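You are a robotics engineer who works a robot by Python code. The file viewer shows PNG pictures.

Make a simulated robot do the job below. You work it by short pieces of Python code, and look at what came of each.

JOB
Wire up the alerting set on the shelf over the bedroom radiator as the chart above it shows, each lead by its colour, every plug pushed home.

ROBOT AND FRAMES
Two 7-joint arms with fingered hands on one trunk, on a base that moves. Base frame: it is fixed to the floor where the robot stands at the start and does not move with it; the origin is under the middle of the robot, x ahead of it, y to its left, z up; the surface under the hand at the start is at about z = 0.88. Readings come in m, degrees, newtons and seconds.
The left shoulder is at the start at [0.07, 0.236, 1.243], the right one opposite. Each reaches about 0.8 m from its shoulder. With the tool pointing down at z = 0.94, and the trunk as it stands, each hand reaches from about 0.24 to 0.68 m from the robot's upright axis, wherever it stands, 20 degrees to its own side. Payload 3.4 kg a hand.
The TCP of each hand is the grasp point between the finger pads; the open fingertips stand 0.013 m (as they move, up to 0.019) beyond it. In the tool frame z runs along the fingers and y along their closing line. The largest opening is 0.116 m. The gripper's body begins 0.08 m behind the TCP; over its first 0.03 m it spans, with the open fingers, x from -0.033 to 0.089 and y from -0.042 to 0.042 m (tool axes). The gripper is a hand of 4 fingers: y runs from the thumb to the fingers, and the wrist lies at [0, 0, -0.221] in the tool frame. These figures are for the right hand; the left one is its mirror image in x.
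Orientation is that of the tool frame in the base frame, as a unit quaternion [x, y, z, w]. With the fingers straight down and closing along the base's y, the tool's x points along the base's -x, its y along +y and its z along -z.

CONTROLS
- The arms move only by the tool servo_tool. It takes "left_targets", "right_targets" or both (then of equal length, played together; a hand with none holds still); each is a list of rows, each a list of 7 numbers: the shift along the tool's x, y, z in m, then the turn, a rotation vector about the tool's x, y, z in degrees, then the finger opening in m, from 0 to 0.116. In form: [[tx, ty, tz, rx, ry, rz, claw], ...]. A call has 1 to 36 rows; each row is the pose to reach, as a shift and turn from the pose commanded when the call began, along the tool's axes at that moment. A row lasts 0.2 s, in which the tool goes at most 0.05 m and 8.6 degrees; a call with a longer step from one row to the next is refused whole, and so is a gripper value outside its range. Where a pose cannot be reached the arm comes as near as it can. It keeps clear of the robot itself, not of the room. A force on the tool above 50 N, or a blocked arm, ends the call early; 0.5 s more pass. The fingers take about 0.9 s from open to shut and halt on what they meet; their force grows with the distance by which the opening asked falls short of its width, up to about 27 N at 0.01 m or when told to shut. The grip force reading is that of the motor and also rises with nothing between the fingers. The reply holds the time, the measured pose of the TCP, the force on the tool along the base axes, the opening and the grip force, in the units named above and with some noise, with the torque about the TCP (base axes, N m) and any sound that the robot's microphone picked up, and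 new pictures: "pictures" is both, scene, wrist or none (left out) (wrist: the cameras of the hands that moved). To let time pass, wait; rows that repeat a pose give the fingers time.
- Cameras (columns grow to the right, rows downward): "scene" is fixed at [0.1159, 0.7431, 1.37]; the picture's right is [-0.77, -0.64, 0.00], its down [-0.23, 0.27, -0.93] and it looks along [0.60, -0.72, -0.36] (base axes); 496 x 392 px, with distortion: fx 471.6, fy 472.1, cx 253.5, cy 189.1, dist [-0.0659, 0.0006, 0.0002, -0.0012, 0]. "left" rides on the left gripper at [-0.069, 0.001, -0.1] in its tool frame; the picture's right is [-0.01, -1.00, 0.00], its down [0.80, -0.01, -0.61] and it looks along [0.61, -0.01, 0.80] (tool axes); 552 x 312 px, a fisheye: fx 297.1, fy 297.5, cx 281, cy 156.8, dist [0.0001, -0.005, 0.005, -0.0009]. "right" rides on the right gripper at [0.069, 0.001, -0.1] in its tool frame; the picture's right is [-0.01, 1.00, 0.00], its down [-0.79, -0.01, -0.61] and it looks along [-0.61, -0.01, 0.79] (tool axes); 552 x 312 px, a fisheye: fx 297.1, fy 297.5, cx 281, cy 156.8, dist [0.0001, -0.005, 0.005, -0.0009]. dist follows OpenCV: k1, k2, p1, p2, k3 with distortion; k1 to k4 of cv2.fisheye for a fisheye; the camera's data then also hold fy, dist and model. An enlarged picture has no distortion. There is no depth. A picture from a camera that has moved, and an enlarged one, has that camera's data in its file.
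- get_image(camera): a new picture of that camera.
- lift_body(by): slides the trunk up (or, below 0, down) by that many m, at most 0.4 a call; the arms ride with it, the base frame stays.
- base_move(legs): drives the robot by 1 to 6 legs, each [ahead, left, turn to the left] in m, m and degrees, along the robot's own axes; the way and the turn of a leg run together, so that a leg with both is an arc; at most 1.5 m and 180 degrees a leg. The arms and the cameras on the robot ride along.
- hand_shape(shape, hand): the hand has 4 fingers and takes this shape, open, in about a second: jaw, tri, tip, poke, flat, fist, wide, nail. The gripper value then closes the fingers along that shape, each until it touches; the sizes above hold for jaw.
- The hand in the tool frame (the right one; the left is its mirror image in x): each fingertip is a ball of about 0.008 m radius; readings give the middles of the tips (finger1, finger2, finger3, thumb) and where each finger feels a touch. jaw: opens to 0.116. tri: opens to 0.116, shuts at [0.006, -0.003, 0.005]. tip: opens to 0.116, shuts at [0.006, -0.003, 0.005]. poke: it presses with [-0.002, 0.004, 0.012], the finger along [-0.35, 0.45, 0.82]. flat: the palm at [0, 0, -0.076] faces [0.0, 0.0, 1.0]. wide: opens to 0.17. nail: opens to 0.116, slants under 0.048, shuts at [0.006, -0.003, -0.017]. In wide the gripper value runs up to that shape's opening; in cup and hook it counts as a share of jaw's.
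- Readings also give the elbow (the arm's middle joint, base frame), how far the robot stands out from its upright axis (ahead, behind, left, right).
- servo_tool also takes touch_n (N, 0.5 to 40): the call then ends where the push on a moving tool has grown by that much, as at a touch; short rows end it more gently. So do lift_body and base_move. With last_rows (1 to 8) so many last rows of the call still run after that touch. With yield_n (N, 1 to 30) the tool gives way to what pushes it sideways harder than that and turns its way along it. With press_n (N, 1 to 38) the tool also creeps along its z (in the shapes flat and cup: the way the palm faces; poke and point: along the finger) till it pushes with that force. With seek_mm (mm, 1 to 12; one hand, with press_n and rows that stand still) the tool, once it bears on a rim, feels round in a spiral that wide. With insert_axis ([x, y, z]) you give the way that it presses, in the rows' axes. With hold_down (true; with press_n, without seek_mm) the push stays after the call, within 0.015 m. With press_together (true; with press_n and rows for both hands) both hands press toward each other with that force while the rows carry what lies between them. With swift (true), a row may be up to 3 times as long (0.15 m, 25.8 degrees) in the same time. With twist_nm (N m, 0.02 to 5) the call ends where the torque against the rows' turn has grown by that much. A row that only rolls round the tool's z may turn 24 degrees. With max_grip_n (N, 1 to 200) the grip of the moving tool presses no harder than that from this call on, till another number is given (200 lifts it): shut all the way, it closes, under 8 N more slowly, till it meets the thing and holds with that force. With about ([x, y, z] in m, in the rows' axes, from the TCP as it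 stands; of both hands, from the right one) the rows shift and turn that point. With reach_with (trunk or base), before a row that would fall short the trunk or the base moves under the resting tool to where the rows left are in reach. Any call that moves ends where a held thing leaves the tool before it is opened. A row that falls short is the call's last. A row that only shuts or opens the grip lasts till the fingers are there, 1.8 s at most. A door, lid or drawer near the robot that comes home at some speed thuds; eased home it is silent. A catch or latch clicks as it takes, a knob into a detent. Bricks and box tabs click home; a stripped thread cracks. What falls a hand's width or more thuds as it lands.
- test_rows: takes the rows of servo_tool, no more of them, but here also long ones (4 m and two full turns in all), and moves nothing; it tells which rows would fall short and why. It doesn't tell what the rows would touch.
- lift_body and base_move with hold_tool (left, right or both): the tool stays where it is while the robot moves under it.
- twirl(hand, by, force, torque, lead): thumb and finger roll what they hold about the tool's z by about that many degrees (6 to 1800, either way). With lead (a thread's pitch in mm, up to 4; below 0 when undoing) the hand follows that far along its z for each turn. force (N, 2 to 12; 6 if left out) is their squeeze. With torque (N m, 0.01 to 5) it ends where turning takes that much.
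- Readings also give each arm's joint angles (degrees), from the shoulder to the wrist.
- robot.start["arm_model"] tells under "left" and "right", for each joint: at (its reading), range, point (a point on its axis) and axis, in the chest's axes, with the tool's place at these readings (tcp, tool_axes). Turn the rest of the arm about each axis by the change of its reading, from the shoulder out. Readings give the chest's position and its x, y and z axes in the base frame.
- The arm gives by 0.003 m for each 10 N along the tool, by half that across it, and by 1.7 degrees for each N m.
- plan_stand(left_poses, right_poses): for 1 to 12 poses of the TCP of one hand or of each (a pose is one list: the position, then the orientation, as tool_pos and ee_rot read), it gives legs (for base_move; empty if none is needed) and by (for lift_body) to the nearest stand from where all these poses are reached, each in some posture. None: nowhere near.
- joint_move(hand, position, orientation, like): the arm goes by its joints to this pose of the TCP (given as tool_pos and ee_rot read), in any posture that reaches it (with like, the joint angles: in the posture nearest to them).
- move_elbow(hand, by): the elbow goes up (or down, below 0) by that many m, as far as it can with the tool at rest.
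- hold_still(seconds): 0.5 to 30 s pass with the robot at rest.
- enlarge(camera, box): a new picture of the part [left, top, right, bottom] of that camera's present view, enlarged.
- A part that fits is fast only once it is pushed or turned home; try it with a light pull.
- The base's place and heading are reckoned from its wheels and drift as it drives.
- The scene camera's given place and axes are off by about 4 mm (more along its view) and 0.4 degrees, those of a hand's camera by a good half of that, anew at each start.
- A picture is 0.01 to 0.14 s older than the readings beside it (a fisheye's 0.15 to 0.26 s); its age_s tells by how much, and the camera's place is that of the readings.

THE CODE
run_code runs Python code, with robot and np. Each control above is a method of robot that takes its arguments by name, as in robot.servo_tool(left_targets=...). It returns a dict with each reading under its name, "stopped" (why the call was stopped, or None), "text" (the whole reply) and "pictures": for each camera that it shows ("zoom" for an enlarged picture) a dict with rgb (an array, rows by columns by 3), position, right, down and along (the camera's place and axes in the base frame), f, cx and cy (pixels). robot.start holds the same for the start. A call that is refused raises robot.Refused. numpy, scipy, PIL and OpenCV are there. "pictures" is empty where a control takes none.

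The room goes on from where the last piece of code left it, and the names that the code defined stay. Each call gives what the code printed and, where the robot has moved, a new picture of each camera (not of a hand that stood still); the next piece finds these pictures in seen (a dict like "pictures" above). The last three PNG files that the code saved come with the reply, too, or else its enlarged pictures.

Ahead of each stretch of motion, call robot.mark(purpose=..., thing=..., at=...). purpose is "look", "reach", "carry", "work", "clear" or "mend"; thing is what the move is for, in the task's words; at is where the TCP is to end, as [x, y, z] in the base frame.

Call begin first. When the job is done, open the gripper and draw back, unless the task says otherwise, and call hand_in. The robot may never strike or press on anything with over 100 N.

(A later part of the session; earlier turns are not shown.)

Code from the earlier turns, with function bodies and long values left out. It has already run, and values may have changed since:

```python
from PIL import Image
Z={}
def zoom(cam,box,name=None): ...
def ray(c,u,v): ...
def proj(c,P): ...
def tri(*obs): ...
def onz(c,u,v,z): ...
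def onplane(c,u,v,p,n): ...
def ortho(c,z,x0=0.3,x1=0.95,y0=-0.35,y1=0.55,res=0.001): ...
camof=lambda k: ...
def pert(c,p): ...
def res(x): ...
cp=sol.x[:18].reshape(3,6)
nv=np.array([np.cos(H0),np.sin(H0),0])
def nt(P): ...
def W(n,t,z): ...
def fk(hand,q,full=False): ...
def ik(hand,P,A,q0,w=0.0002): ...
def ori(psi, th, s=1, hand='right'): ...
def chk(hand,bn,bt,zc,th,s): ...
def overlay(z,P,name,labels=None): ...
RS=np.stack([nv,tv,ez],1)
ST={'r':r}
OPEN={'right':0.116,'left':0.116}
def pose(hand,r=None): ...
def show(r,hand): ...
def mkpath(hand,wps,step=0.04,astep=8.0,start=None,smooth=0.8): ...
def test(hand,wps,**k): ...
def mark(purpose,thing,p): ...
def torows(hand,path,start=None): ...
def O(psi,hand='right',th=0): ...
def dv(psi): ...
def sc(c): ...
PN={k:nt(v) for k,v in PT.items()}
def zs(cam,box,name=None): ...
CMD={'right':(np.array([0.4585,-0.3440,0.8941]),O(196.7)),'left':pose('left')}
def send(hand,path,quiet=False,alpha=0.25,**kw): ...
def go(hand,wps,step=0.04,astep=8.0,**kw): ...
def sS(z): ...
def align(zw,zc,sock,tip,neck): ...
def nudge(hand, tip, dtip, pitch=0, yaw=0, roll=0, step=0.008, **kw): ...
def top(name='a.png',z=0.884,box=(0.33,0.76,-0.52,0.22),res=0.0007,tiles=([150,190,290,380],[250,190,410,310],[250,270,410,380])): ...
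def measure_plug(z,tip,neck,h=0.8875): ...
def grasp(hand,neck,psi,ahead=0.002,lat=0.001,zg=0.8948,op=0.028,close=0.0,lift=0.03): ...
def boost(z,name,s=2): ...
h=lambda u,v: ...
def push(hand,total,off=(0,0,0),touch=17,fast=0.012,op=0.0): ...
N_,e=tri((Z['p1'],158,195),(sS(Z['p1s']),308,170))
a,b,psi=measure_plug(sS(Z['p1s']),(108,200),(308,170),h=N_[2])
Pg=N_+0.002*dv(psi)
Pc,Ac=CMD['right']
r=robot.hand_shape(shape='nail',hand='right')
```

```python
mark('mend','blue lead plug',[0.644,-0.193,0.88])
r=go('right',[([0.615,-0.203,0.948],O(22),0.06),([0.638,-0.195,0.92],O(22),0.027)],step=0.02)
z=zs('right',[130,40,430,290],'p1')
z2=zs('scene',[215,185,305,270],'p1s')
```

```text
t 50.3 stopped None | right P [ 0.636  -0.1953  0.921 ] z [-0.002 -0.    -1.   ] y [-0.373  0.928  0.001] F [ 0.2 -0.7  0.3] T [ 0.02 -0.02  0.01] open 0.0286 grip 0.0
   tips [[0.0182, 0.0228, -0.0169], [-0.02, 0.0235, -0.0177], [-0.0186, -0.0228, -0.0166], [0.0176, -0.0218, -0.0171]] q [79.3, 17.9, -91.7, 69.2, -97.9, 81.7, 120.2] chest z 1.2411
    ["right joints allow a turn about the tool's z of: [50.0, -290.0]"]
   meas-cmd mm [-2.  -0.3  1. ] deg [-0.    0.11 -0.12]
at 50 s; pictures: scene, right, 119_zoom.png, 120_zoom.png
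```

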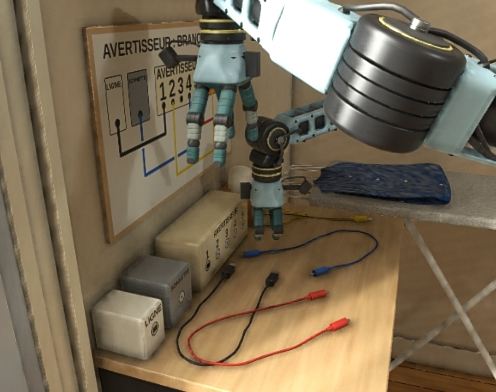

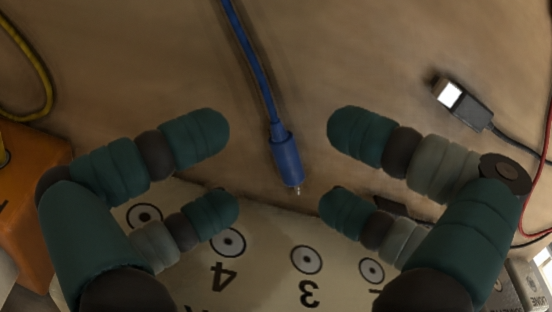

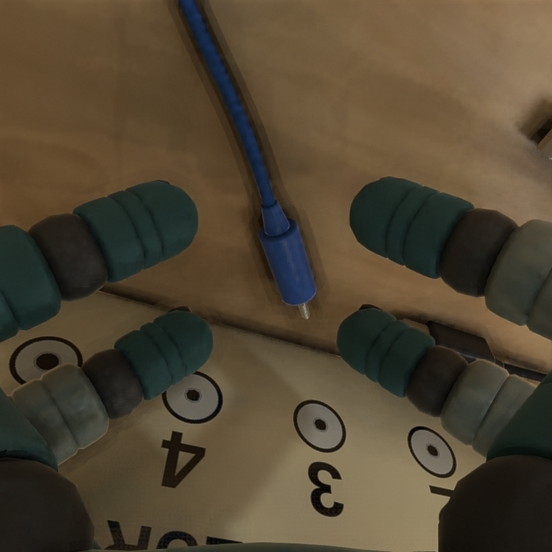

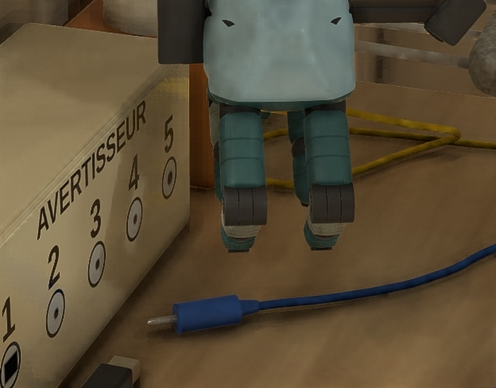

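```python
P,A=pose('right');c=sc(seen['right'])
for nm,uv in(('knuckle f1',(505,175)),('mid joint f1',(400,152)),('thumb mid',(155,155)),('thumb knuckle',(55,185))):
    X=onplane(c,*uv,P+A@[0.019,0,0],A[:,0]);print(nm,A.T@(X-P))
cs=sS(Z['p1s'])
for uv in((160,62),(188,62),(160,2)):
    X=onplane(cs,*uv,P+A@[0,0.015,0],A[:,1]);print('palm box',A.T@(X-P))
print('box top',nt(onplane(pert(Z['s2'],cp[0]),101,219,W(0.7064,0,0),nv)))
a,b,psi=measure_plug(Z['p1'],(307,317),(270,205),h=0.8875)
```

```text
knuckle f1 [ 0.019   0.0664 -0.0469]
mid joint f1 [ 0.019   0.0333 -0.0353]
thumb mid [ 0.019  -0.0374 -0.036 ]
thumb knuckle [ 0.019  -0.0676 -0.0502]
palm box [-0.0522  0.015  -0.0972]
palm box [-0.04    0.015  -0.0969]
palm box [-0.0519  0.015  -0.125 ]
box top [ 0.7064 -0.0233  0.979 ]
tip [ 0.6927 -0.1617  0.8875] neck [ 0.6491 -0.1943  0.8875] len 0.0544 psi 36.8
at 50 s; pictures: none, as the robot has not moved
```

```python
G=np.array([0.647,-0.1943,0])+0.0185*dv(36.5)
A=O(25);Pg=G-0.019*dv(25)-0.001*A[:,1];Pg[2]=0.880
r=go('right',[(Pg+[-0.002,0,0.015],A,0.029),(Pg,A,0.029)],step=0.014)
z=zs('right',[190,70,370,260],'p2')
z2=zs('scene',[215,195,305,275],'p1s')
```

```text
t 51.6 stopped None | right P [ 0.6452 -0.1922  0.8795] z [ 0.002  0.    -1.   ] y [-0.424  0.905 -0.001] F [ 0.2 -0.1 -0.5] T [-0.04 -0.01 -0.04] open 0.0281 grip 0.0
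   tips [[0.0196, 0.0216, -0.0166], [-0.0191, 0.022, -0.0176], [-0.0188, -0.0222, -0.0175], [0.0176, -0.0218, -0.0171]] q [75.7, 14.3, -93.2, 62.0, -99.5, 77.3, 114.1] chest z 1.2411
    ["right joints allow a turn about the tool's z of: [60.0, -280.0]"]
   meas-cmd mm [ 0.1  0.  -0.5] deg [ 0.   -0.11  0.11]
at 52 s; pictures: scene, right, 123_zoom.png, 124_zoom.png
```

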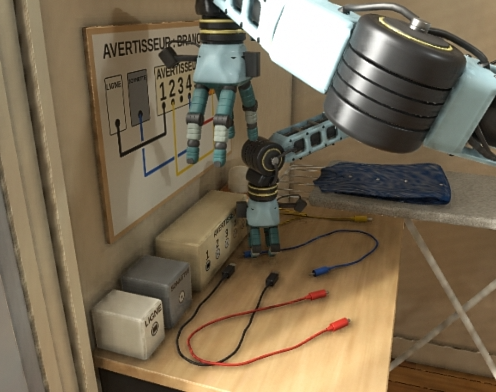

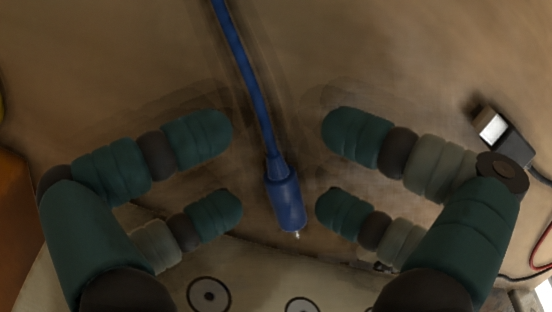

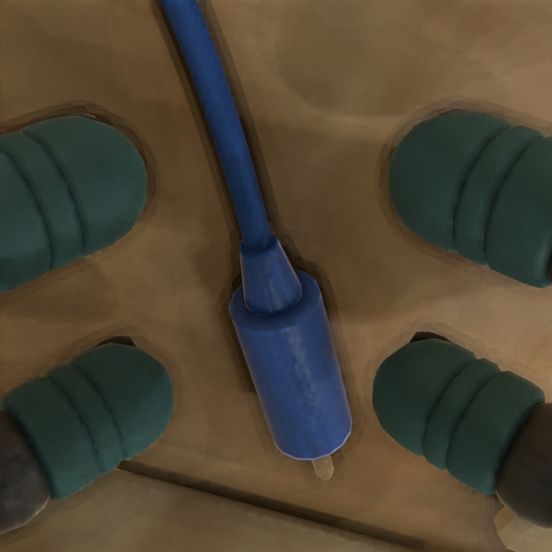

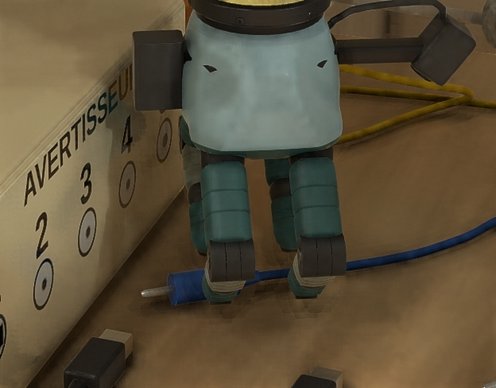

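```python
Pc,Ac=CMD['right']
r=send('right',[(Pc,Ac,0.029)]*4,press_n=3)
Pc,Ac=CMD['right']
r=send('right',[(Pc,Ac,0.0)]*2,press_n=3,max_grip_n=6)
z=zs('right',[190,70,370,260],'p3')
z2=zs('scene',[230,225,290,270],'p1s')
```

```text
t 52.9 stopped None | right P [ 0.6446 -0.1929  0.8756] z [ 0.002  0.    -1.   ] y [-0.424  0.905 -0.001] F [ 0.7 -0.1 -0.8] T [ 0.05 -0.01  0.  ] open 0.0281 grip 0.1
   tips [[0.0196, 0.0216, -0.0166], [-0.0191, 0.022, -0.0176], [-0.0188, -0.0222, -0.0175], [0.0176, -0.0218, -0.0171]] q [75.3, 14.0, -93.3, 61.4, -99.6, 76.9, 114.0] chest z 1.2411
    ['left_mean force: [0.23, 0.03, -0.11]', 'right_mean force: [0.11, -0.18, -0.18]', "right joints allow a turn about the tool's z of: [60.0, -280.0]"]
   meas-cmd mm [-0.5 -0.7 -4.3] deg [ 0.   -0.09  0.08]
t 55.0 stopped None | right P [ 0.6448 -0.1918  0.8759] z [ 0.002  0.    -1.   ] y [-0.424  0.905 -0.001] F [0.7 0.2 0.7] T [ 0.01 -0.    0.03] open 0.0 grip 5.2
   tips [[0.0186, 0.0065, -0.0161], [-0.0194, 0.0116, -0.0179], [-0.0188, -0.0123, -0.0176], [0.0188, -0.0043, -0.0155]] q [75.2, 14.1, -93.3, 61.5, -99.7, 76.8, 114.0] chest z 1.2411
    ['left_mean force: [0.0, -0.01, 0.14]', 'right_mean force: [0.39, 0.02, 1.77]', 'right_touch: [-, [-0.0189, 0.0055, -0.0151], [-0.0187, -0.0057, -0.0156], -]', "right joints allow a turn about the tool's z of: [60.0, -280.0]"]
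   meas-cmd mm [0.2 1.1 0.3] deg [ 0.   -0.05  0.05]
at 55 s; pictures: scene, right, 128_zoom.png, 129_zoom.png
```

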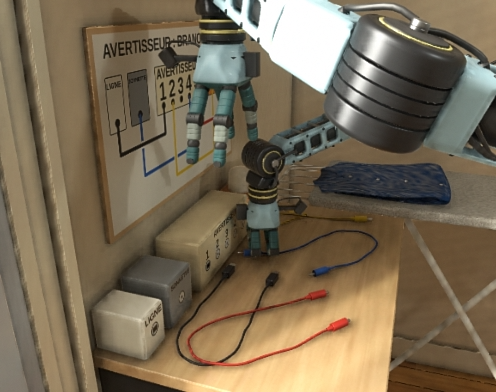

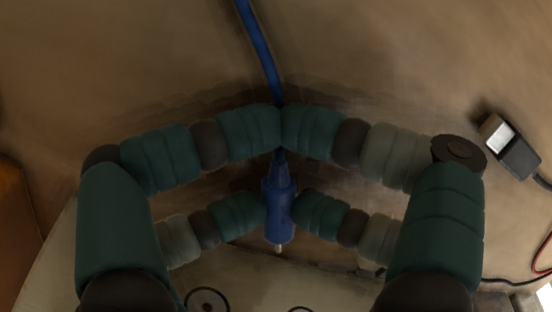

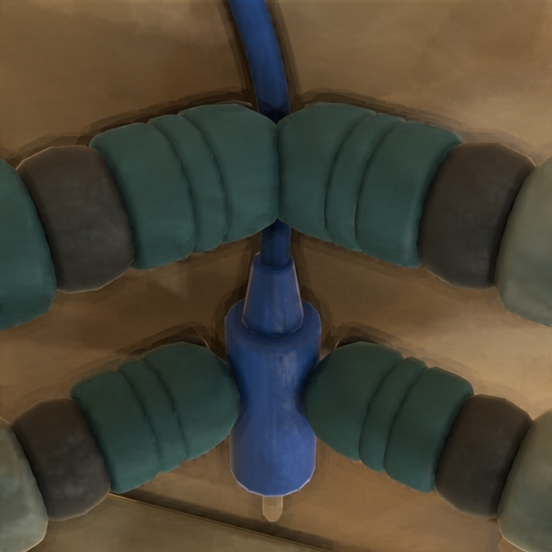

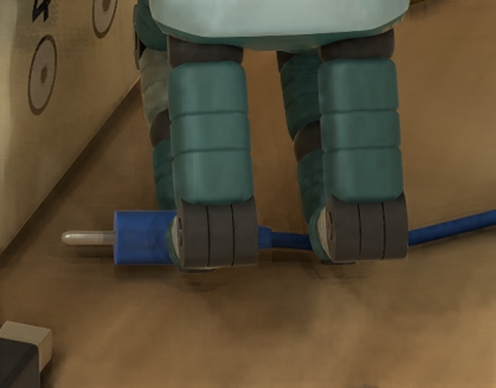

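```python
Pc,Ac=CMD['right']
r=send('right',[(Pc,Ac,0.024)]+[(Pc-[0,0,0.0015*i],Ac,0.024) for i in range(1,8)],touch_n=4)
z=zs('right',[190,70,370,260],'p3')
z2=zs('scene',[230,225,290,270],'p1s')
```

```text
t 57.3 stopped stopped in row 6 (right hand): the force on the tool changed by as much as was asked; the commanded pose now lies on the row's line, as far along as the tool got | right P [ 0.6466 -0.1916  0.8713] z [ 0.002  0.    -1.   ] y [-0.424  0.905 -0.001] F [-0.1 -0.2  0.3] T [ 0.04 -0.01 -0.01] open 0.0253 grip 0.1
   tips [[0.02, 0.0196, -0.0175], [-0.019, 0.021, -0.0183], [-0.0186, -0.0201, -0.0186], [0.0187, -0.02, -0.0183]] q [74.9, 13.7, -93.4, 60.8, -99.8, 76.5, 113.7] chest z 1.241
    ["right joints allow a turn about the tool's z of: [60.0, -280.0]", "stopped in row 6 (right hand): the force on the tool changed by as much as was asked; the commanded pose now lies on the row's line, as far along as the tool got"]
   meas-cmd mm [1.8 0.3 5.9] deg [ 0.   -0.03  0.03]
at 57 s; pictures: scene, right, 132_zoom.png, 133_zoom.png
```

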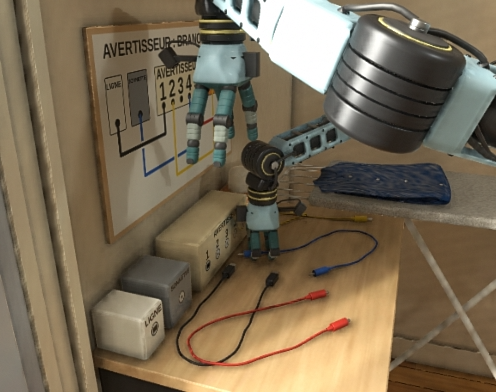

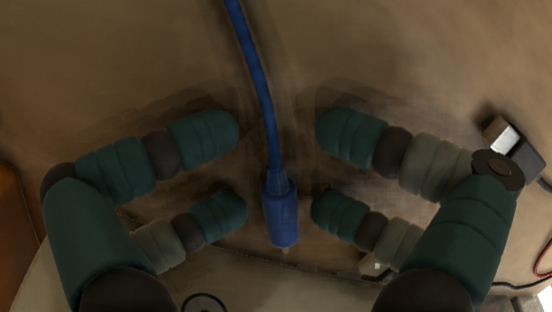

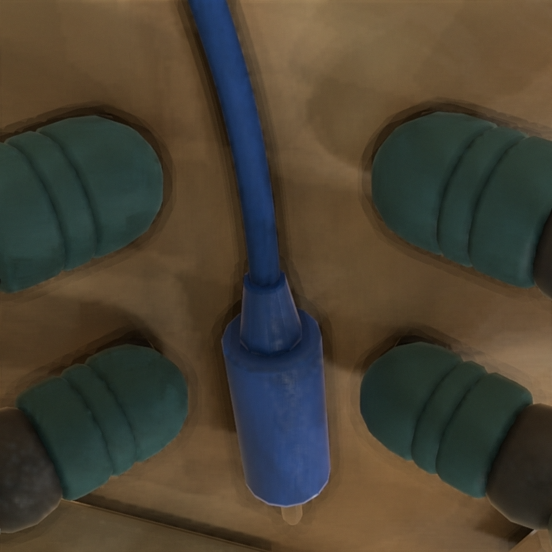

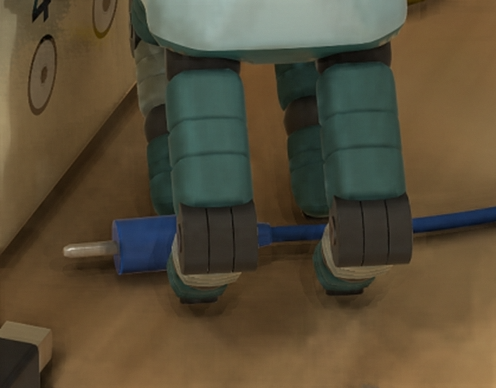

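```python
P,A=pose('right')
a,b,psi=measure_plug(Z['p3'],(291,520),(263,282),h=0.888);print('neck in tool',A.T@(b-P),'tip',A.T@(a-P))
Pc,Ac=CMD['right']
r=send('right',[(Pc,Ac,0.022),(Pc,Ac,0.022),(Pc,Ac,0.0),(Pc,Ac,0.0)],press_n=3,max_grip_n=10)
z=zs('right',[190,70,370,260],'p3')
z2=zs('scene',[230,225,290,270],'p1s')
```

```text
tip [ 0.6927 -0.1669  0.888 ] neck [ 0.6453 -0.1932  0.888 ] len 0.0542 psi 29.0
neck in tool [ 0.0018 -0.001  -0.0167] tip [-0.0523  0.0027 -0.0166]
t 59.0 stopped None | right P [ 0.646  -0.1924  0.8717] z [ 0.002  0.    -1.   ] y [-0.424  0.905 -0.001] F [ 0.8 -1.3  6.9] T [-0.07  0.13  0.02] open 0.0013 grip 8.0
   tips [[0.0189, 0.0087, -0.0161], [-0.0186, 0.0151, -0.0168], [-0.0189, -0.0127, -0.0163], [0.0188, -0.0072, -0.0154]] q [74.9, 13.6, -93.4, 60.4, -99.7, 76.6, 113.4] chest z 1.2417
    ['left_mean force: [0.25, -0.1, 0.1]', 'right_mean force: [0.27, -0.2, 3.55]', 'right_touch: [[0.0204, 0.0039, -0.0088], -, -, [0.02, -0.0029, -0.0096]]', "right joints allow a turn about the tool's z of: [60.0, -280.0]"]
   meas-cmd mm [-0.5 -0.9  0.4] deg [ 0.   -0.02  0.02]
at 60 s; pictures: scene, right, 136_zoom.png, 137_zoom.png
```

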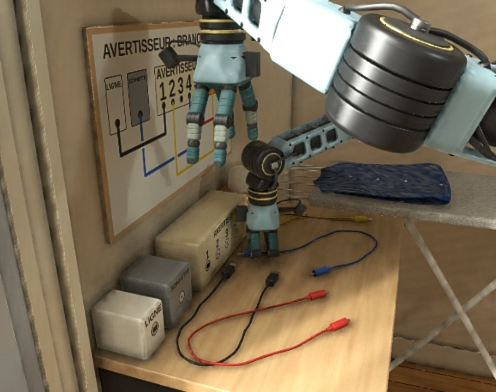

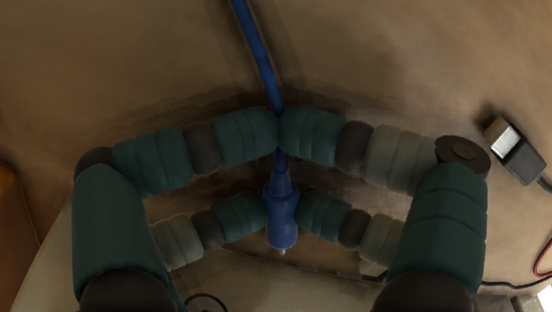

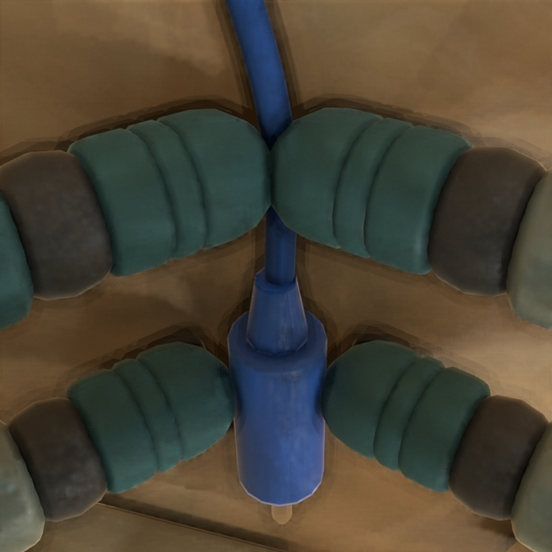

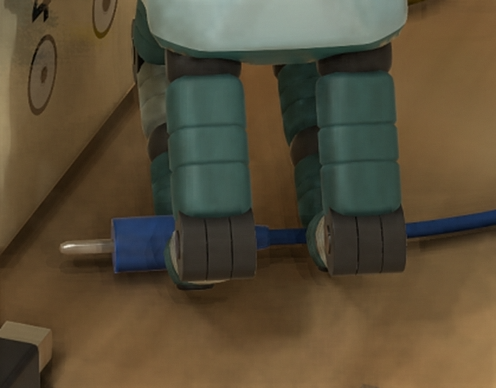

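```python
Pc,Ac=CMD['right']
r=send('right',[(Pc+[0,0,0.0012],Ac,0.0)]*3,max_grip_n=27)
z=zs('right',[190,70,370,260],'p3')
z2=zs('scene',[230,225,290,270],'p1s')
```

```text
t 64.4 stopped None | right P [ 0.6457 -0.1908  0.8713] z [ 0.002  0.    -1.   ] y [-0.424  0.905 -0.001] F [ 0.3 -0.1 -0.2] T [-0.02 -0.03 -0.04] open 0.0003 grip 26.8
   tips [[0.0185, 0.0064, -0.0186], [-0.0198, 0.0118, -0.0187], [-0.0186, -0.0101, -0.0185], [0.0192, -0.006, -0.0181]] q [74.9, 13.6, -93.4, 60.7, -99.8, 76.5, 113.7] chest z 1.2434
    ['left_mean force: [0.23, -0.18, -0.07]', 'right_mean force: [-0.39, -0.25, 0.9]', 'right_touch: [-, [-0.0186, 0.0082, -0.0166], [-0.0191, -0.0058, -0.0178], -]', "right joints allow a turn about the tool's z of: [60.0, -280.0]"]
   meas-cmd mm [-0.3  1.6 -1.6] deg [ 0.   -0.01  0.01]
at 64 s; pictures: scene, 140_zoom.png, 141_zoom.png
```

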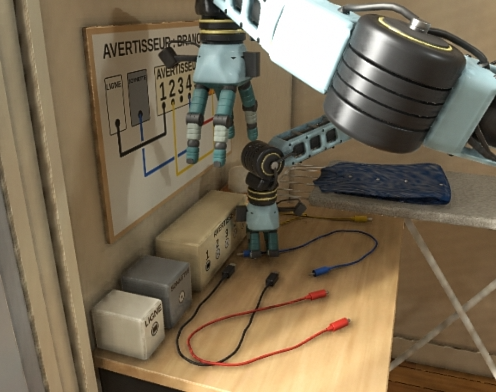

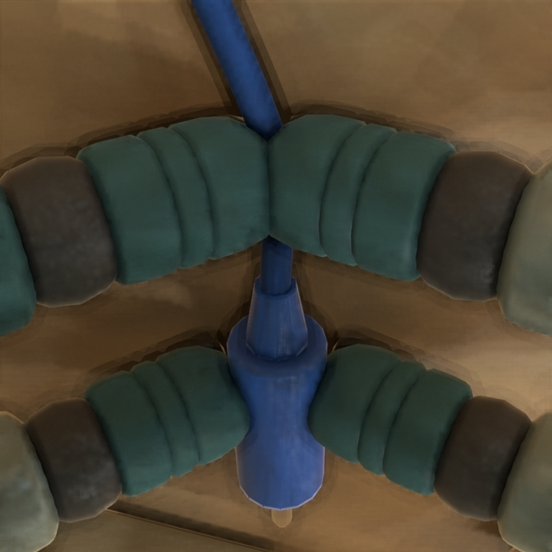

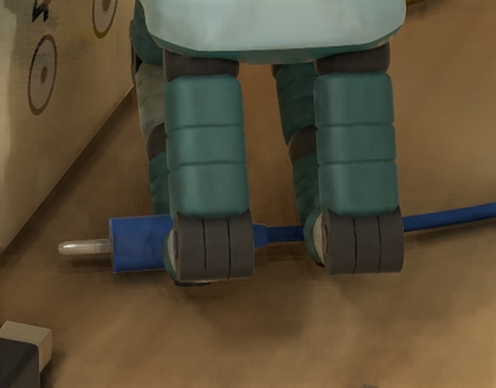

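```python
Pc,Ac=CMD['right']
wp=[(Pc+[-0.001,0,0.014],Ac,0.0),([0.640,-0.197,0.902],O(8),0.0),([0.644,-0.1995,0.9055],O(-0.5),0.0)]
mark('carry','blue lead plug to socket 4',wp[-1][0])
r=go('right',wp,step=0.009,astep=6)
z=zs('right',[225,150,345,290],'i1')
z2=zs('scene',[228,222,270,250],'i1s');boost(z2,'a.png');Image.fromarray(z['rgb']).save('b.png')
```

```text
t 66.3 stopped None | right P [ 0.6434 -0.2003  0.904 ] z [-0.004 -0.001 -1.   ] y [ 0.01   1.    -0.001] F [-0.4 -0.9  1. ] T [-0.03  0.03  0.  ] open 0.0003 grip 26.6
   tips [[0.0185, 0.0064, -0.0186], [-0.0198, 0.0118, -0.0187], [-0.0186, -0.0101, -0.0185], [0.0183, -0.0047, -0.0175]] q [77.3, 16.7, -91.2, 65.3, -99.2, 80.7, 140.0] chest z 1.2435
    ['right_touch: [-, [-0.0188, 0.0084, -0.0174], [-0.0195, -0.0063, -0.0169], -]', "right joints allow a turn about the tool's z of: [30.0, -310.0]"]
   meas-cmd mm [-0.6 -0.8 -1.5] deg [-0.07  0.25 -0.07]
at 66 s; pictures: scene, right, a.png, b.png
```

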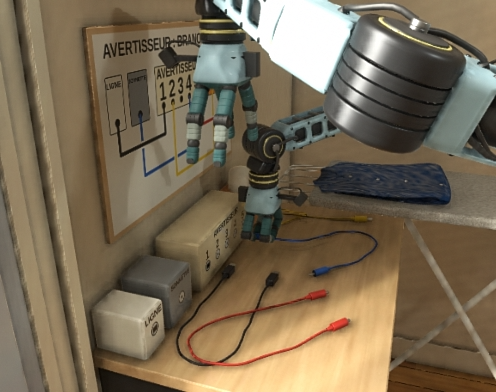

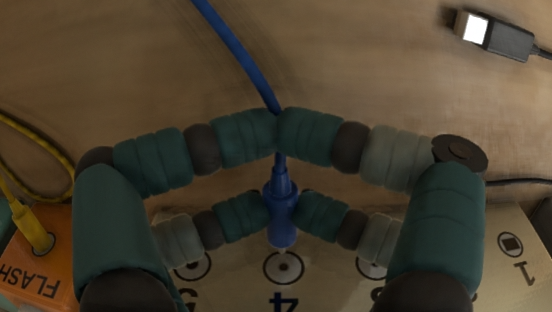

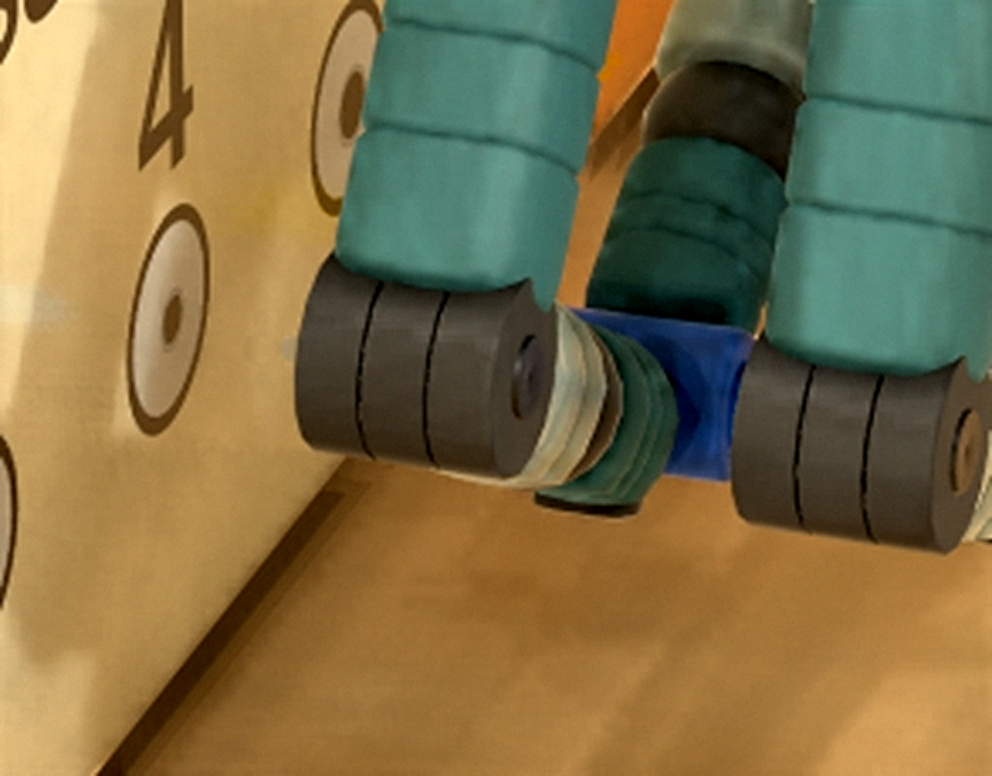

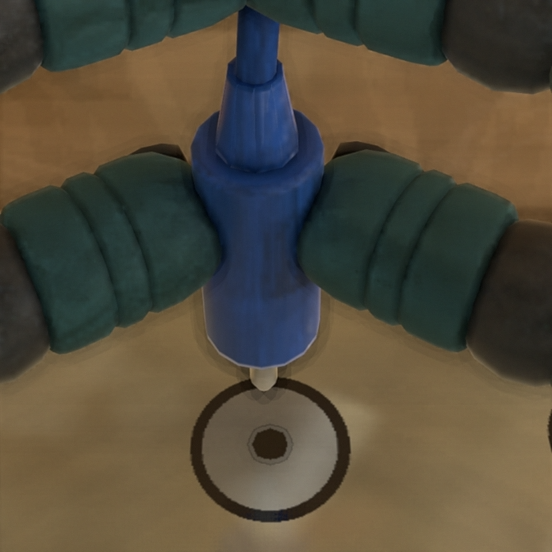

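```python
S_,T_,N_=align(Z['i1'],Z['i1s'],((270,444),h(172,320)),((264,386),h(281,349)),((256,72),h(840,430)))
P,A=pose('right');print('tip in tool',A.T@(T_-P))
def wrist_only(z,sock,tip,neck,zt=-0.0167,hand='right',nface=0.7075):
    P,A=pose(hand)
    T=onplane(z,*tip,P+A@[0,0,zt],A[:,2]);N=onplane(z,*neck,P+A@[0,0,zt],A[:,2]);S1=onplane(z,*sock,[nface,0,0],np.array([1.,0,0]));S2=onz(z,*sock,0.9218)
    d=T-N;print('W: tip',T,'tool',A.T@(T-P),'neck tool',A.T@(N-P),'len %.4f yaw %.1f'%(np.linalg.norm(d),np.degrees(np.arctan2(d[1],d[0]))),'\n   sock(n)',S1,((S1-T)*1000).round(1),'sock(z)',S2,((S2-T)*1000).round(1));return S1,T,N
wrist_only(Z['i1'],(270,444),(264,386),(256,72))
a=onz(Z['p3'],281,523,0.888);b=onz(Z['p3'],276,287,0.888);Pq=np.array([0.6457,-0.1908,0.8713]);Aq=O(25.1);print('on shelf',Aq.T@(a-Pq),Aq.T@(b-Pq))
```

```text
sock [ 0.7073 -0.1998  0.9223] [1.9, 1.9] 
tip [ 0.697  -0.2005  0.9205] [1.8, 1.8] 
neck [ 0.6445 -0.2008  0.9202] [1.8, 1.8] 
len 0.0525 yaw 0.3 pitch 0.3 sock-tip mm [10.2  0.7  1.8]
tip in tool [-0.0536  0.0003 -0.0167]
W: tip [ 0.7002 -0.201   0.9205] tool [-0.0567 -0.0001 -0.0167] neck tool [-0.003  -0.0007 -0.0167] len 0.0537 yaw 0.0 
   sock(n) [ 0.7075 -0.2003  0.9243] [7.3 0.7 3.8] sock(z) [ 0.7115 -0.2003  0.9218] [11.4  0.7  1.3]
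on shelf [-0.0539 -0.0001 -0.0167] [ 0.0001 -0.0003 -0.0167]
at 66 s; pictures: none, as the robot has not moved
```

```python
zb=zs('right',[190,70,370,260],'p4')
Image.fromarray(np.hstack([Z['p3']['rgb'],zb['rgb']])).save('a.png')
P,A=pose('right')
print(A.T@(zb['position']-P),A.T@zb['along'],Aq.T@(Z['p3']['position']-Pq),Aq.T@Z['p3']['along'])
print(A.T@(Z['i1']['position']-P))
```

```text
[ 0.0669  0.0003 -0.1002] [-0.6078 -0.0058  0.7941] [ 0.0701  0.0008 -0.0996] [-0.6094 -0.0059  0.7929]
[ 0.0669  0.0003 -0.1002]
at 66 s; pictures: a.png
```

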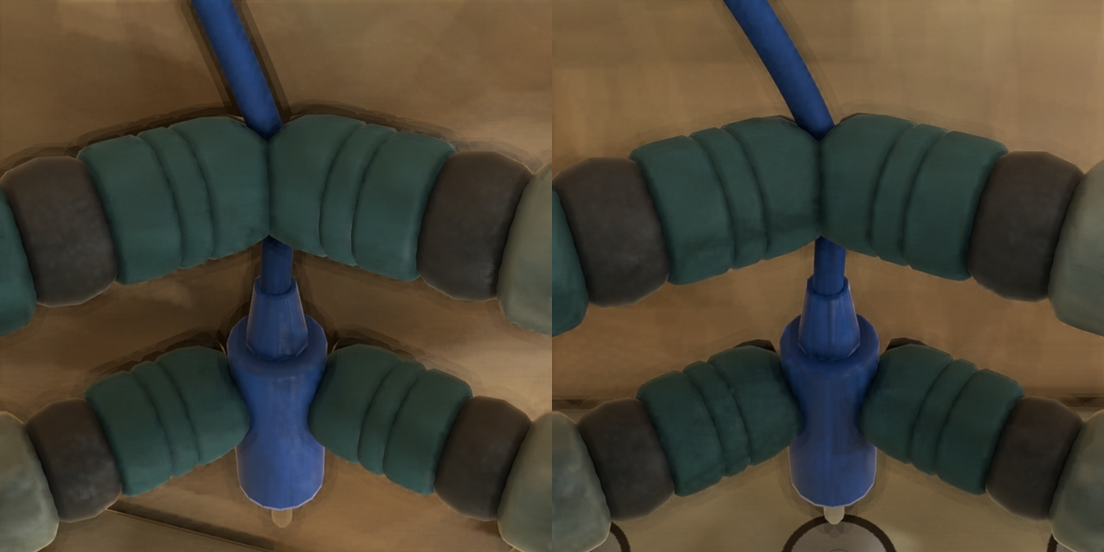

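```python
mark('work','blue lead plug into socket 4',[0.668,-0.1996,0.9056])
r=nudge('right',T_,[0.008,0.0007,0.0016],pitch=0,yaw=0,alpha=0)
z=zs('right',[245,205,325,295],'i1')
z2=zs('scene',[228,222,270,250],'i1s');boost(z2,'a.png');Image.fromarray(z['rgb']).save('b.png')
```

```text
t 67.3 stopped None | right P [ 0.6515 -0.1991  0.9058] z [-0.004 -0.001 -1.   ] y [ 0.008  1.    -0.001] F [ 0.4 -0.6 -0.5] T [-0.01 -0.02  0.01] open 0.0003 grip 26.5
   tips [[0.0185, 0.0064, -0.0186], [-0.0198, 0.0118, -0.0187], [-0.0186, -0.0101, -0.0185], [0.0183, -0.0047, -0.0175]] q [77.5, 15.1, -90.9, 62.3, -98.9, 80.8, 138.4] chest z 1.2435
    ['right_touch: [-, [-0.0194, 0.008, -0.0172], [-0.0194, -0.0057, -0.017], -]', "right joints allow a turn about the tool's z of: [30.0, -310.0]"]
   meas-cmd mm [-0.4 -0.1 -0.9] deg [-0.05  0.19  0.08]
at 67 s; pictures: scene, right, a.png, b.png
```

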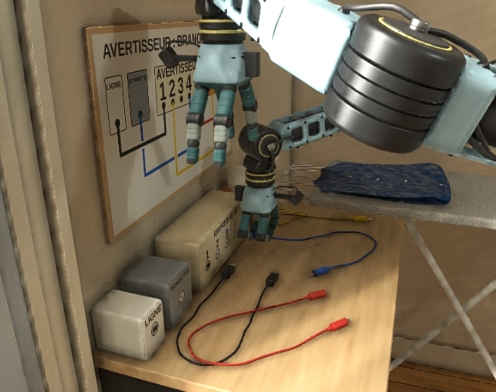

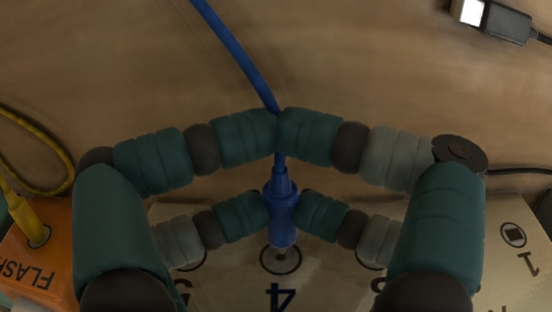

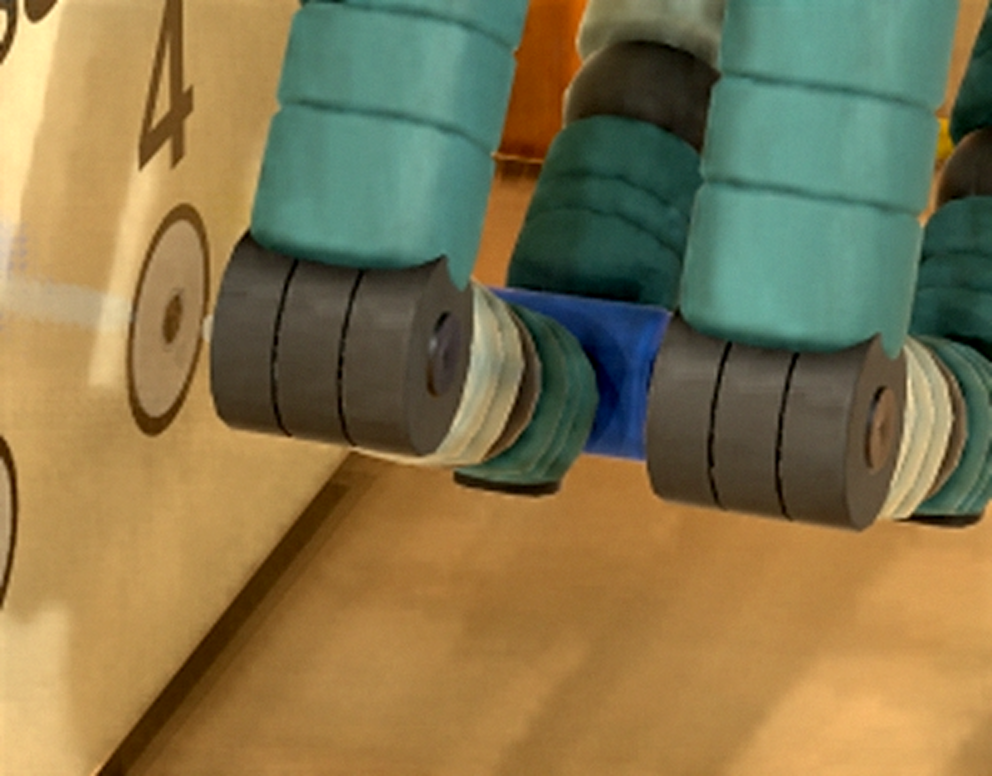

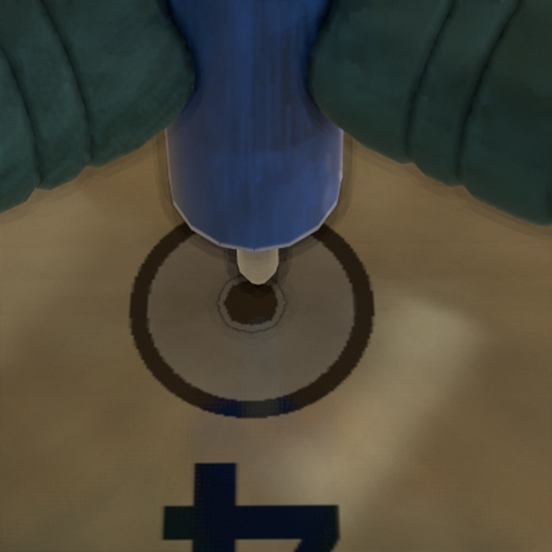

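```python
r=push('right',0.0245,off=(0,-0.0005,0.0003),touch=18)
z=zs('right',[235,180,335,295],'i1')
z2=zs('scene',[222,218,270,252],'i1s')
```

```text
t 71.2 stopped stopped in row 15 (right hand): the force on the tool changed by as much as was asked; the commanded pose now lies on the row's line, as far along as the tool got | right P [ 0.6689 -0.1984  0.9046] z [ 0.002 -0.002 -1.   ] y [ 0.01   1.    -0.002] F [-9.1 -1.4  0.6] T [ 0.04 -0.21 -0.04] open 0.0003 grip 27.4
   tips [[0.0185, 0.0064, -0.0186], [-0.0198, 0.0118, -0.0187], [-0.0186, -0.0101, -0.0185], [0.0183, -0.0047, -0.0175]] q [77.5, 11.0, -90.5, 53.4, -98.4, 80.3, 133.8] chest z 1.2427
    ['right_touch: [-, [-0.0188, 0.0073, -0.0172], [-0.0198, -0.0066, -0.0164], -]', "right joints allow a turn about the tool's z of: [40.0, -300.0]", 'heard: snap', "stopped in row 15 (right hand): the force on the tool changed by as much as was asked; the commanded pose now lies on the row's line, as far along as the tool got"]
   meas-cmd mm [-7.4  1.1 -2.4] deg [-0.12 -0.15 -0.05]
advance mm [17.4  0.7 -1.2]
at 71 s; pictures: scene, right, 153_zoom.png, 154_zoom.png
```

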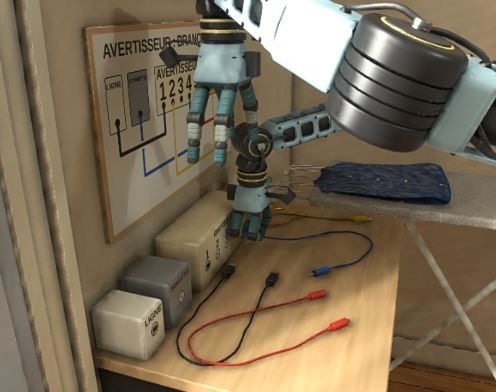

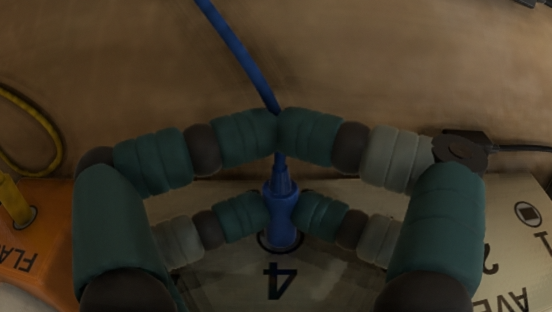

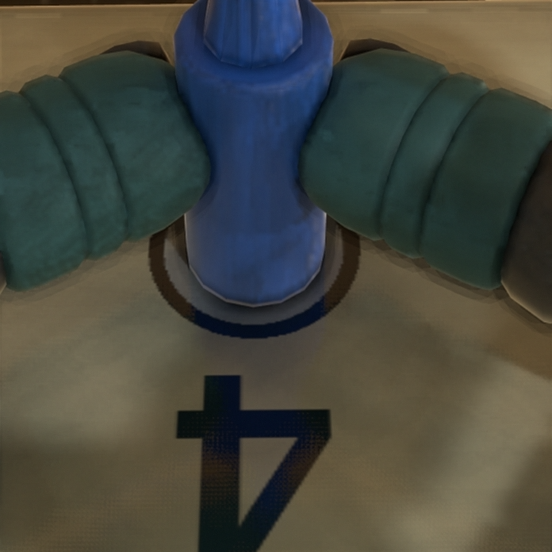

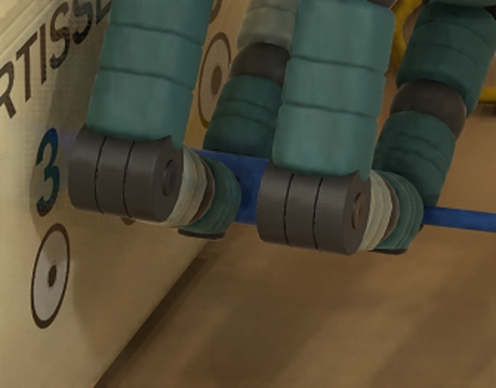

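```python
def Fn(hand,r=None):
    r=r or ST['r'];return RS.T@np.array(r.get(hand+'_mean force',r[hand+'_contact_force']))
def pull(hand,f=4.0,k=0.00036):
    P0=pose(hand)[0].copy();Pc,Ac=CMD[hand];b=(max(0,-Fn(hand)[0])+f)*k
    r=send(hand,[(Pc-[b,0,0],Ac,OPEN[hand])]*3,alpha=0)
    print('back %.1f mm, moved'%(b*1000),((pose(hand)[0]-P0)*1000).round(1),'mean F',Fn(hand))
    return r
r=pull('right')
z=zs('right',[235,180,335,295],'i1')
top()
```

```text
t 72.0 stopped None | right P [ 0.6687 -0.1982  0.9048] z [-0.    -0.002 -1.   ] y [ 0.01   1.    -0.002] F [ 3.6 -1.1  0. ] T [0.02 0.09 0.  ] open 0.0003 grip 27.3
   tips [[0.0185, 0.0064, -0.0186], [-0.0198, 0.0118, -0.0187], [-0.0186, -0.0101, -0.0185], [0.0183, -0.0047, -0.0175]] q [77.6, 12.1, -90.5, 55.6, -98.6, 80.5, 134.9] chest z 1.2419
    ['left_mean force: [0.07, -0.06, -0.26]', 'right_mean force: [1.71, 0.58, -0.28]', 'right_touch: [-, [-0.0193, 0.0066, -0.0171], [-0.0186, -0.006, -0.0169], -]', "right joints allow a turn about the tool's z of: [40.0, -300.0]"]
   meas-cmd mm [4.5 0.2 0.2] deg [-0.05  0.02 -0.03]
back 4.7 mm, moved [-0.2  0.2  0.2] mean F [ 1.8039 -0.0808 -0.28  ]
at 72 s; pictures: scene, a.png
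```

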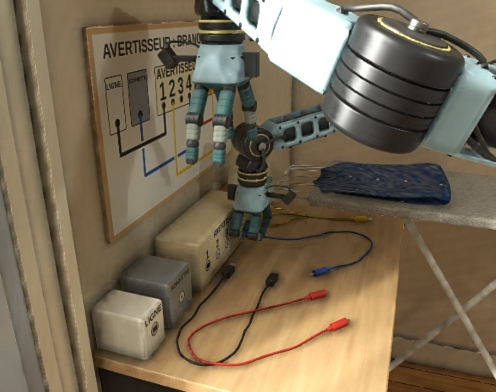

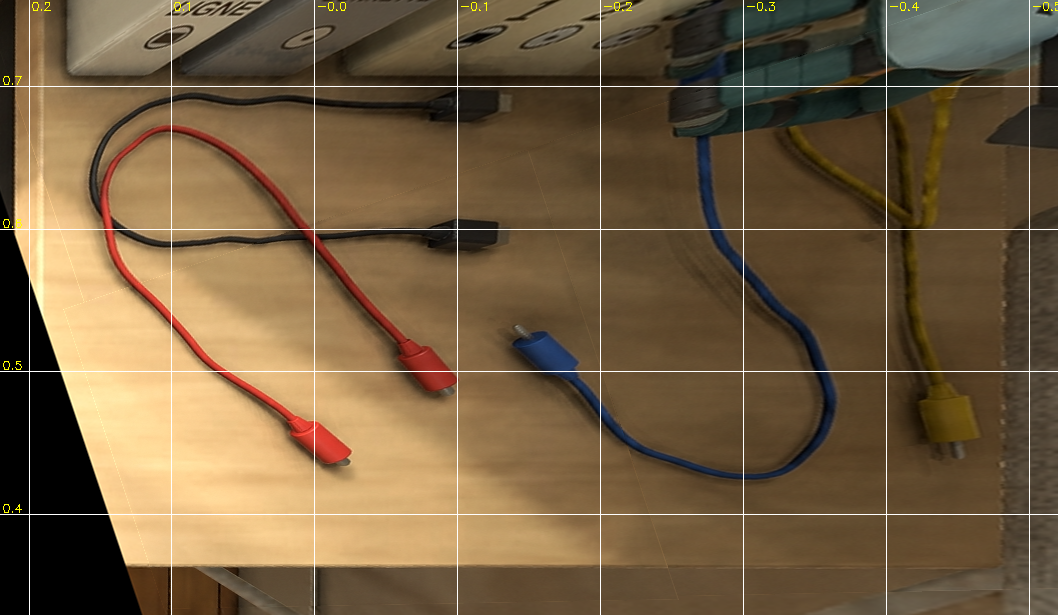

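```python
zw=zs('right',[290,80,510,280],'k1');zc=zs('scene',[228,215,278,255],'k1s');boost(zc,'a.png');boost(zw,'b.png')
```

```text
at 72 s; pictures: a.png, b.png
```

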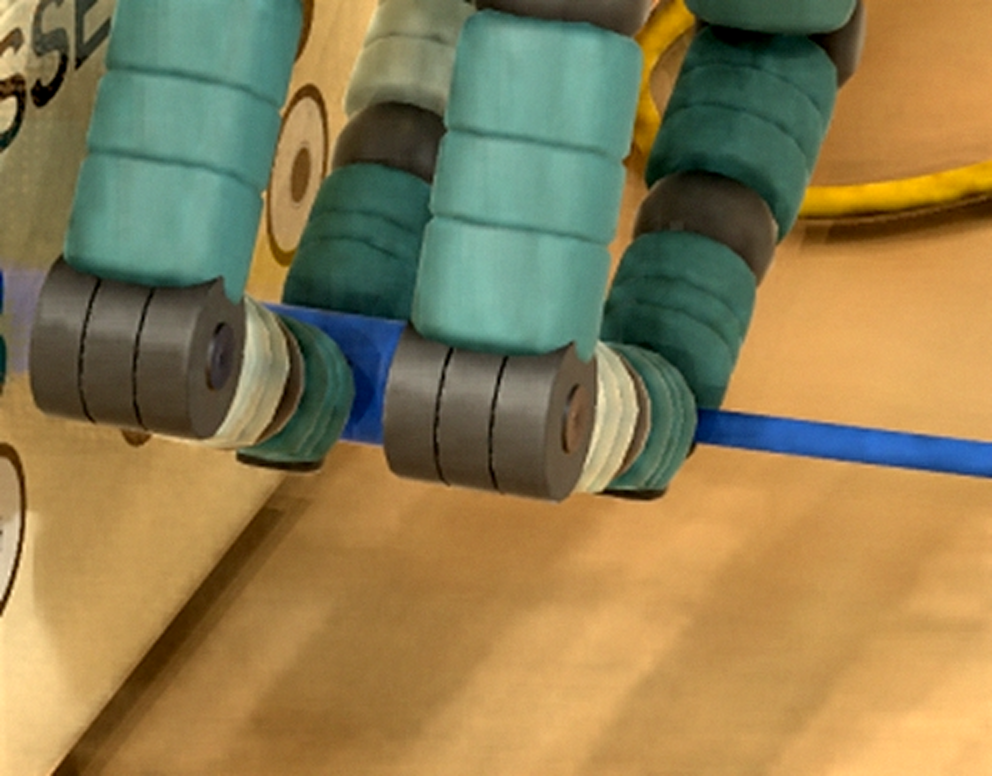

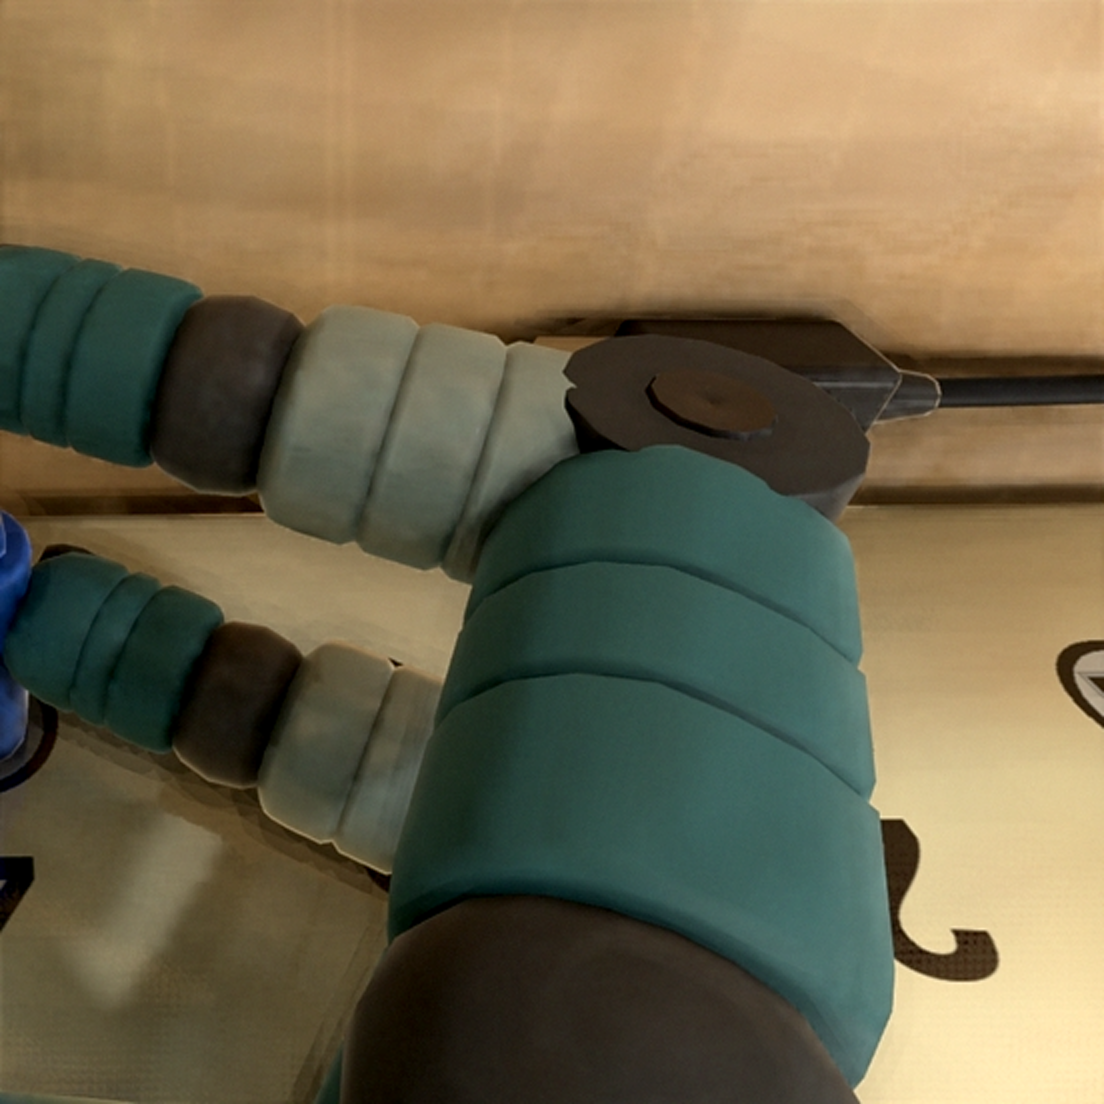

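```python
P,A=pose('right')
X,e=tri((zw,*h(714,402)),(sS(zc),*h(576,418)));print('knuckle cap',X,e,A.T@(X-P), 'above socket line',X[2]-0.922,'lateral',X[1]+0.199)
def ikchk(hand,P,A,q0=None,dz=0):
    r=ST['r'];Cp=RS.T@np.array(r['chest position'])+[0,0,dz];Ca=RS.T@np.array(r['chest axes']).T
    q0=np.array(r[hand+'_joint angles']) if q0 is None else np.array(q0,float)
    q,e,ea=ik(hand,Ca.T@(np.array(P)-Cp),Ca.T@A,q0);print(np.array(P),q.round(0),round(e*1000,1),round(ea,1));return q
ikchk('right',[0.518,-0.058,0.871],O(222),[78,10,-95,80,-100,78,-70])
ikchk('right',[0.465,0.019,0.871],O(230),[78,0,-95,80,-100,78,-70])
ikchk('right',[0.668,-0.447,0.905],O(0),[78,40,-95,60,-100,78,110])
ikchk('right',[0.668,-0.103,0.905],O(0),[78,0,-95,60,-100,78,130])
ikchk('right',[0.668,0.054,0.905],O(0),[78,0,-95,60,-100,78,130])
```

```text
knuckle cap [ 0.6412 -0.1482  0.948 ] [1.1, 1.1] [ 0.028   0.0496 -0.0433] above socket line 0.02596608617205398 lateral 0.05076207334583782
[ 0.518 -0.058  0.871] [  75.    2.  -99.   77. -103.   77.  -54.] 0.0 0.0
[0.465 0.019 0.871] [  73.  -12. -101.   70. -103.   78.  -55.] 0.0 0.0
[ 0.668 -0.447  0.905] [ 78.  42. -91.  62. -94.  77. 110.] 0.0 0.0
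[ 0.668 -0.103  0.905] [ 78. -13. -92.  24. -96.  79. 129.] 0.1 0.0
[0.668 0.054 0.905] [  76.  -20.  -90.   32. -103.   68.  143.] 44.1 12.9
at 72 s; pictures: none, as the robot has not moved
```

```python
def release(hand,thing,op=0.026,up=None,fwd=0.0012):
    Pc,Ac=CMD[hand];up=-Ac[:,2] if up is None else np.array(up)
    mark('clear',thing,Pc+0.032*up)
    P1=Pc+[fwd,0,0]
    return send(hand,[(P1,Ac,op*0.6),(P1,Ac,op),(P1+0.010*up+[-0.001,0,0],Ac,op),(P1+0.032*up+[-0.008,0,0],Ac,op)],quiet=True,alpha=0)
r=release('right','blue lead plug in socket 4');print(r['stopped'],r['right_contact_force'],r['right_opening'])
psi=221.7;Pg=PN['rB_neck']+0.001*dv(psi)
mark('reach','red lead plug',[Pg[0],Pg[1],0.871])
wp=[([0.60,-0.175,0.95],O(45),0.028),([0.545,-0.10,0.935],O(150),0.028),([Pg[0],Pg[1],0.902],O(psi),0.028)]
rows=torows('right',mkpath('right',wp,0.03,13,start=CMD['right']),CMD['right']);print(len(rows),robot.test_rows(right_targets=rows)['text'][:200])
r=go('right',wp,step=0.03,astep=13,swift=True)
z=zs('right',[220,85,340,225],'p1')
```

```text
None [0.2, 0.1, 0.3] 0.027
19 every row is in reach
right fingertips at the last pose, as now bent (base frame): [[0.535, 0.143, 0.922], [0.518, 0.108, 0.922], [0.48, 0.128, 0.922], [0.497, 0.162, 0.922]]
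t 78.2 stopped None | right P [ 0.5229 -0.0574  0.9054] z [-0.004 -0.003 -1.   ] y [ 0.664 -0.747 -0.   ] F [-0.4  0.1 -0.4] T [-0.01 -0.01  0.02] open 0.0282 grip 0.0
   tips [[0.0192, 0.0216, -0.0169], [-0.0188, 0.0225, -0.0187], [-0.0195, -0.0219, -0.0167], [0.0192, -0.0222, -0.0181]] q [80.5, 2.6, -99.5, 79.5, -97.7, 78.7, -53.3] chest z 1.241
    ["right joints allow a turn about the tool's z of: [230.0, -110.0]"]
   meas-cmd mm [ 4.1 -0.   3.4] deg [-0.15  0.21 -0.07]
at 78 s; pictures: scene, right, 168_zoom.png
```

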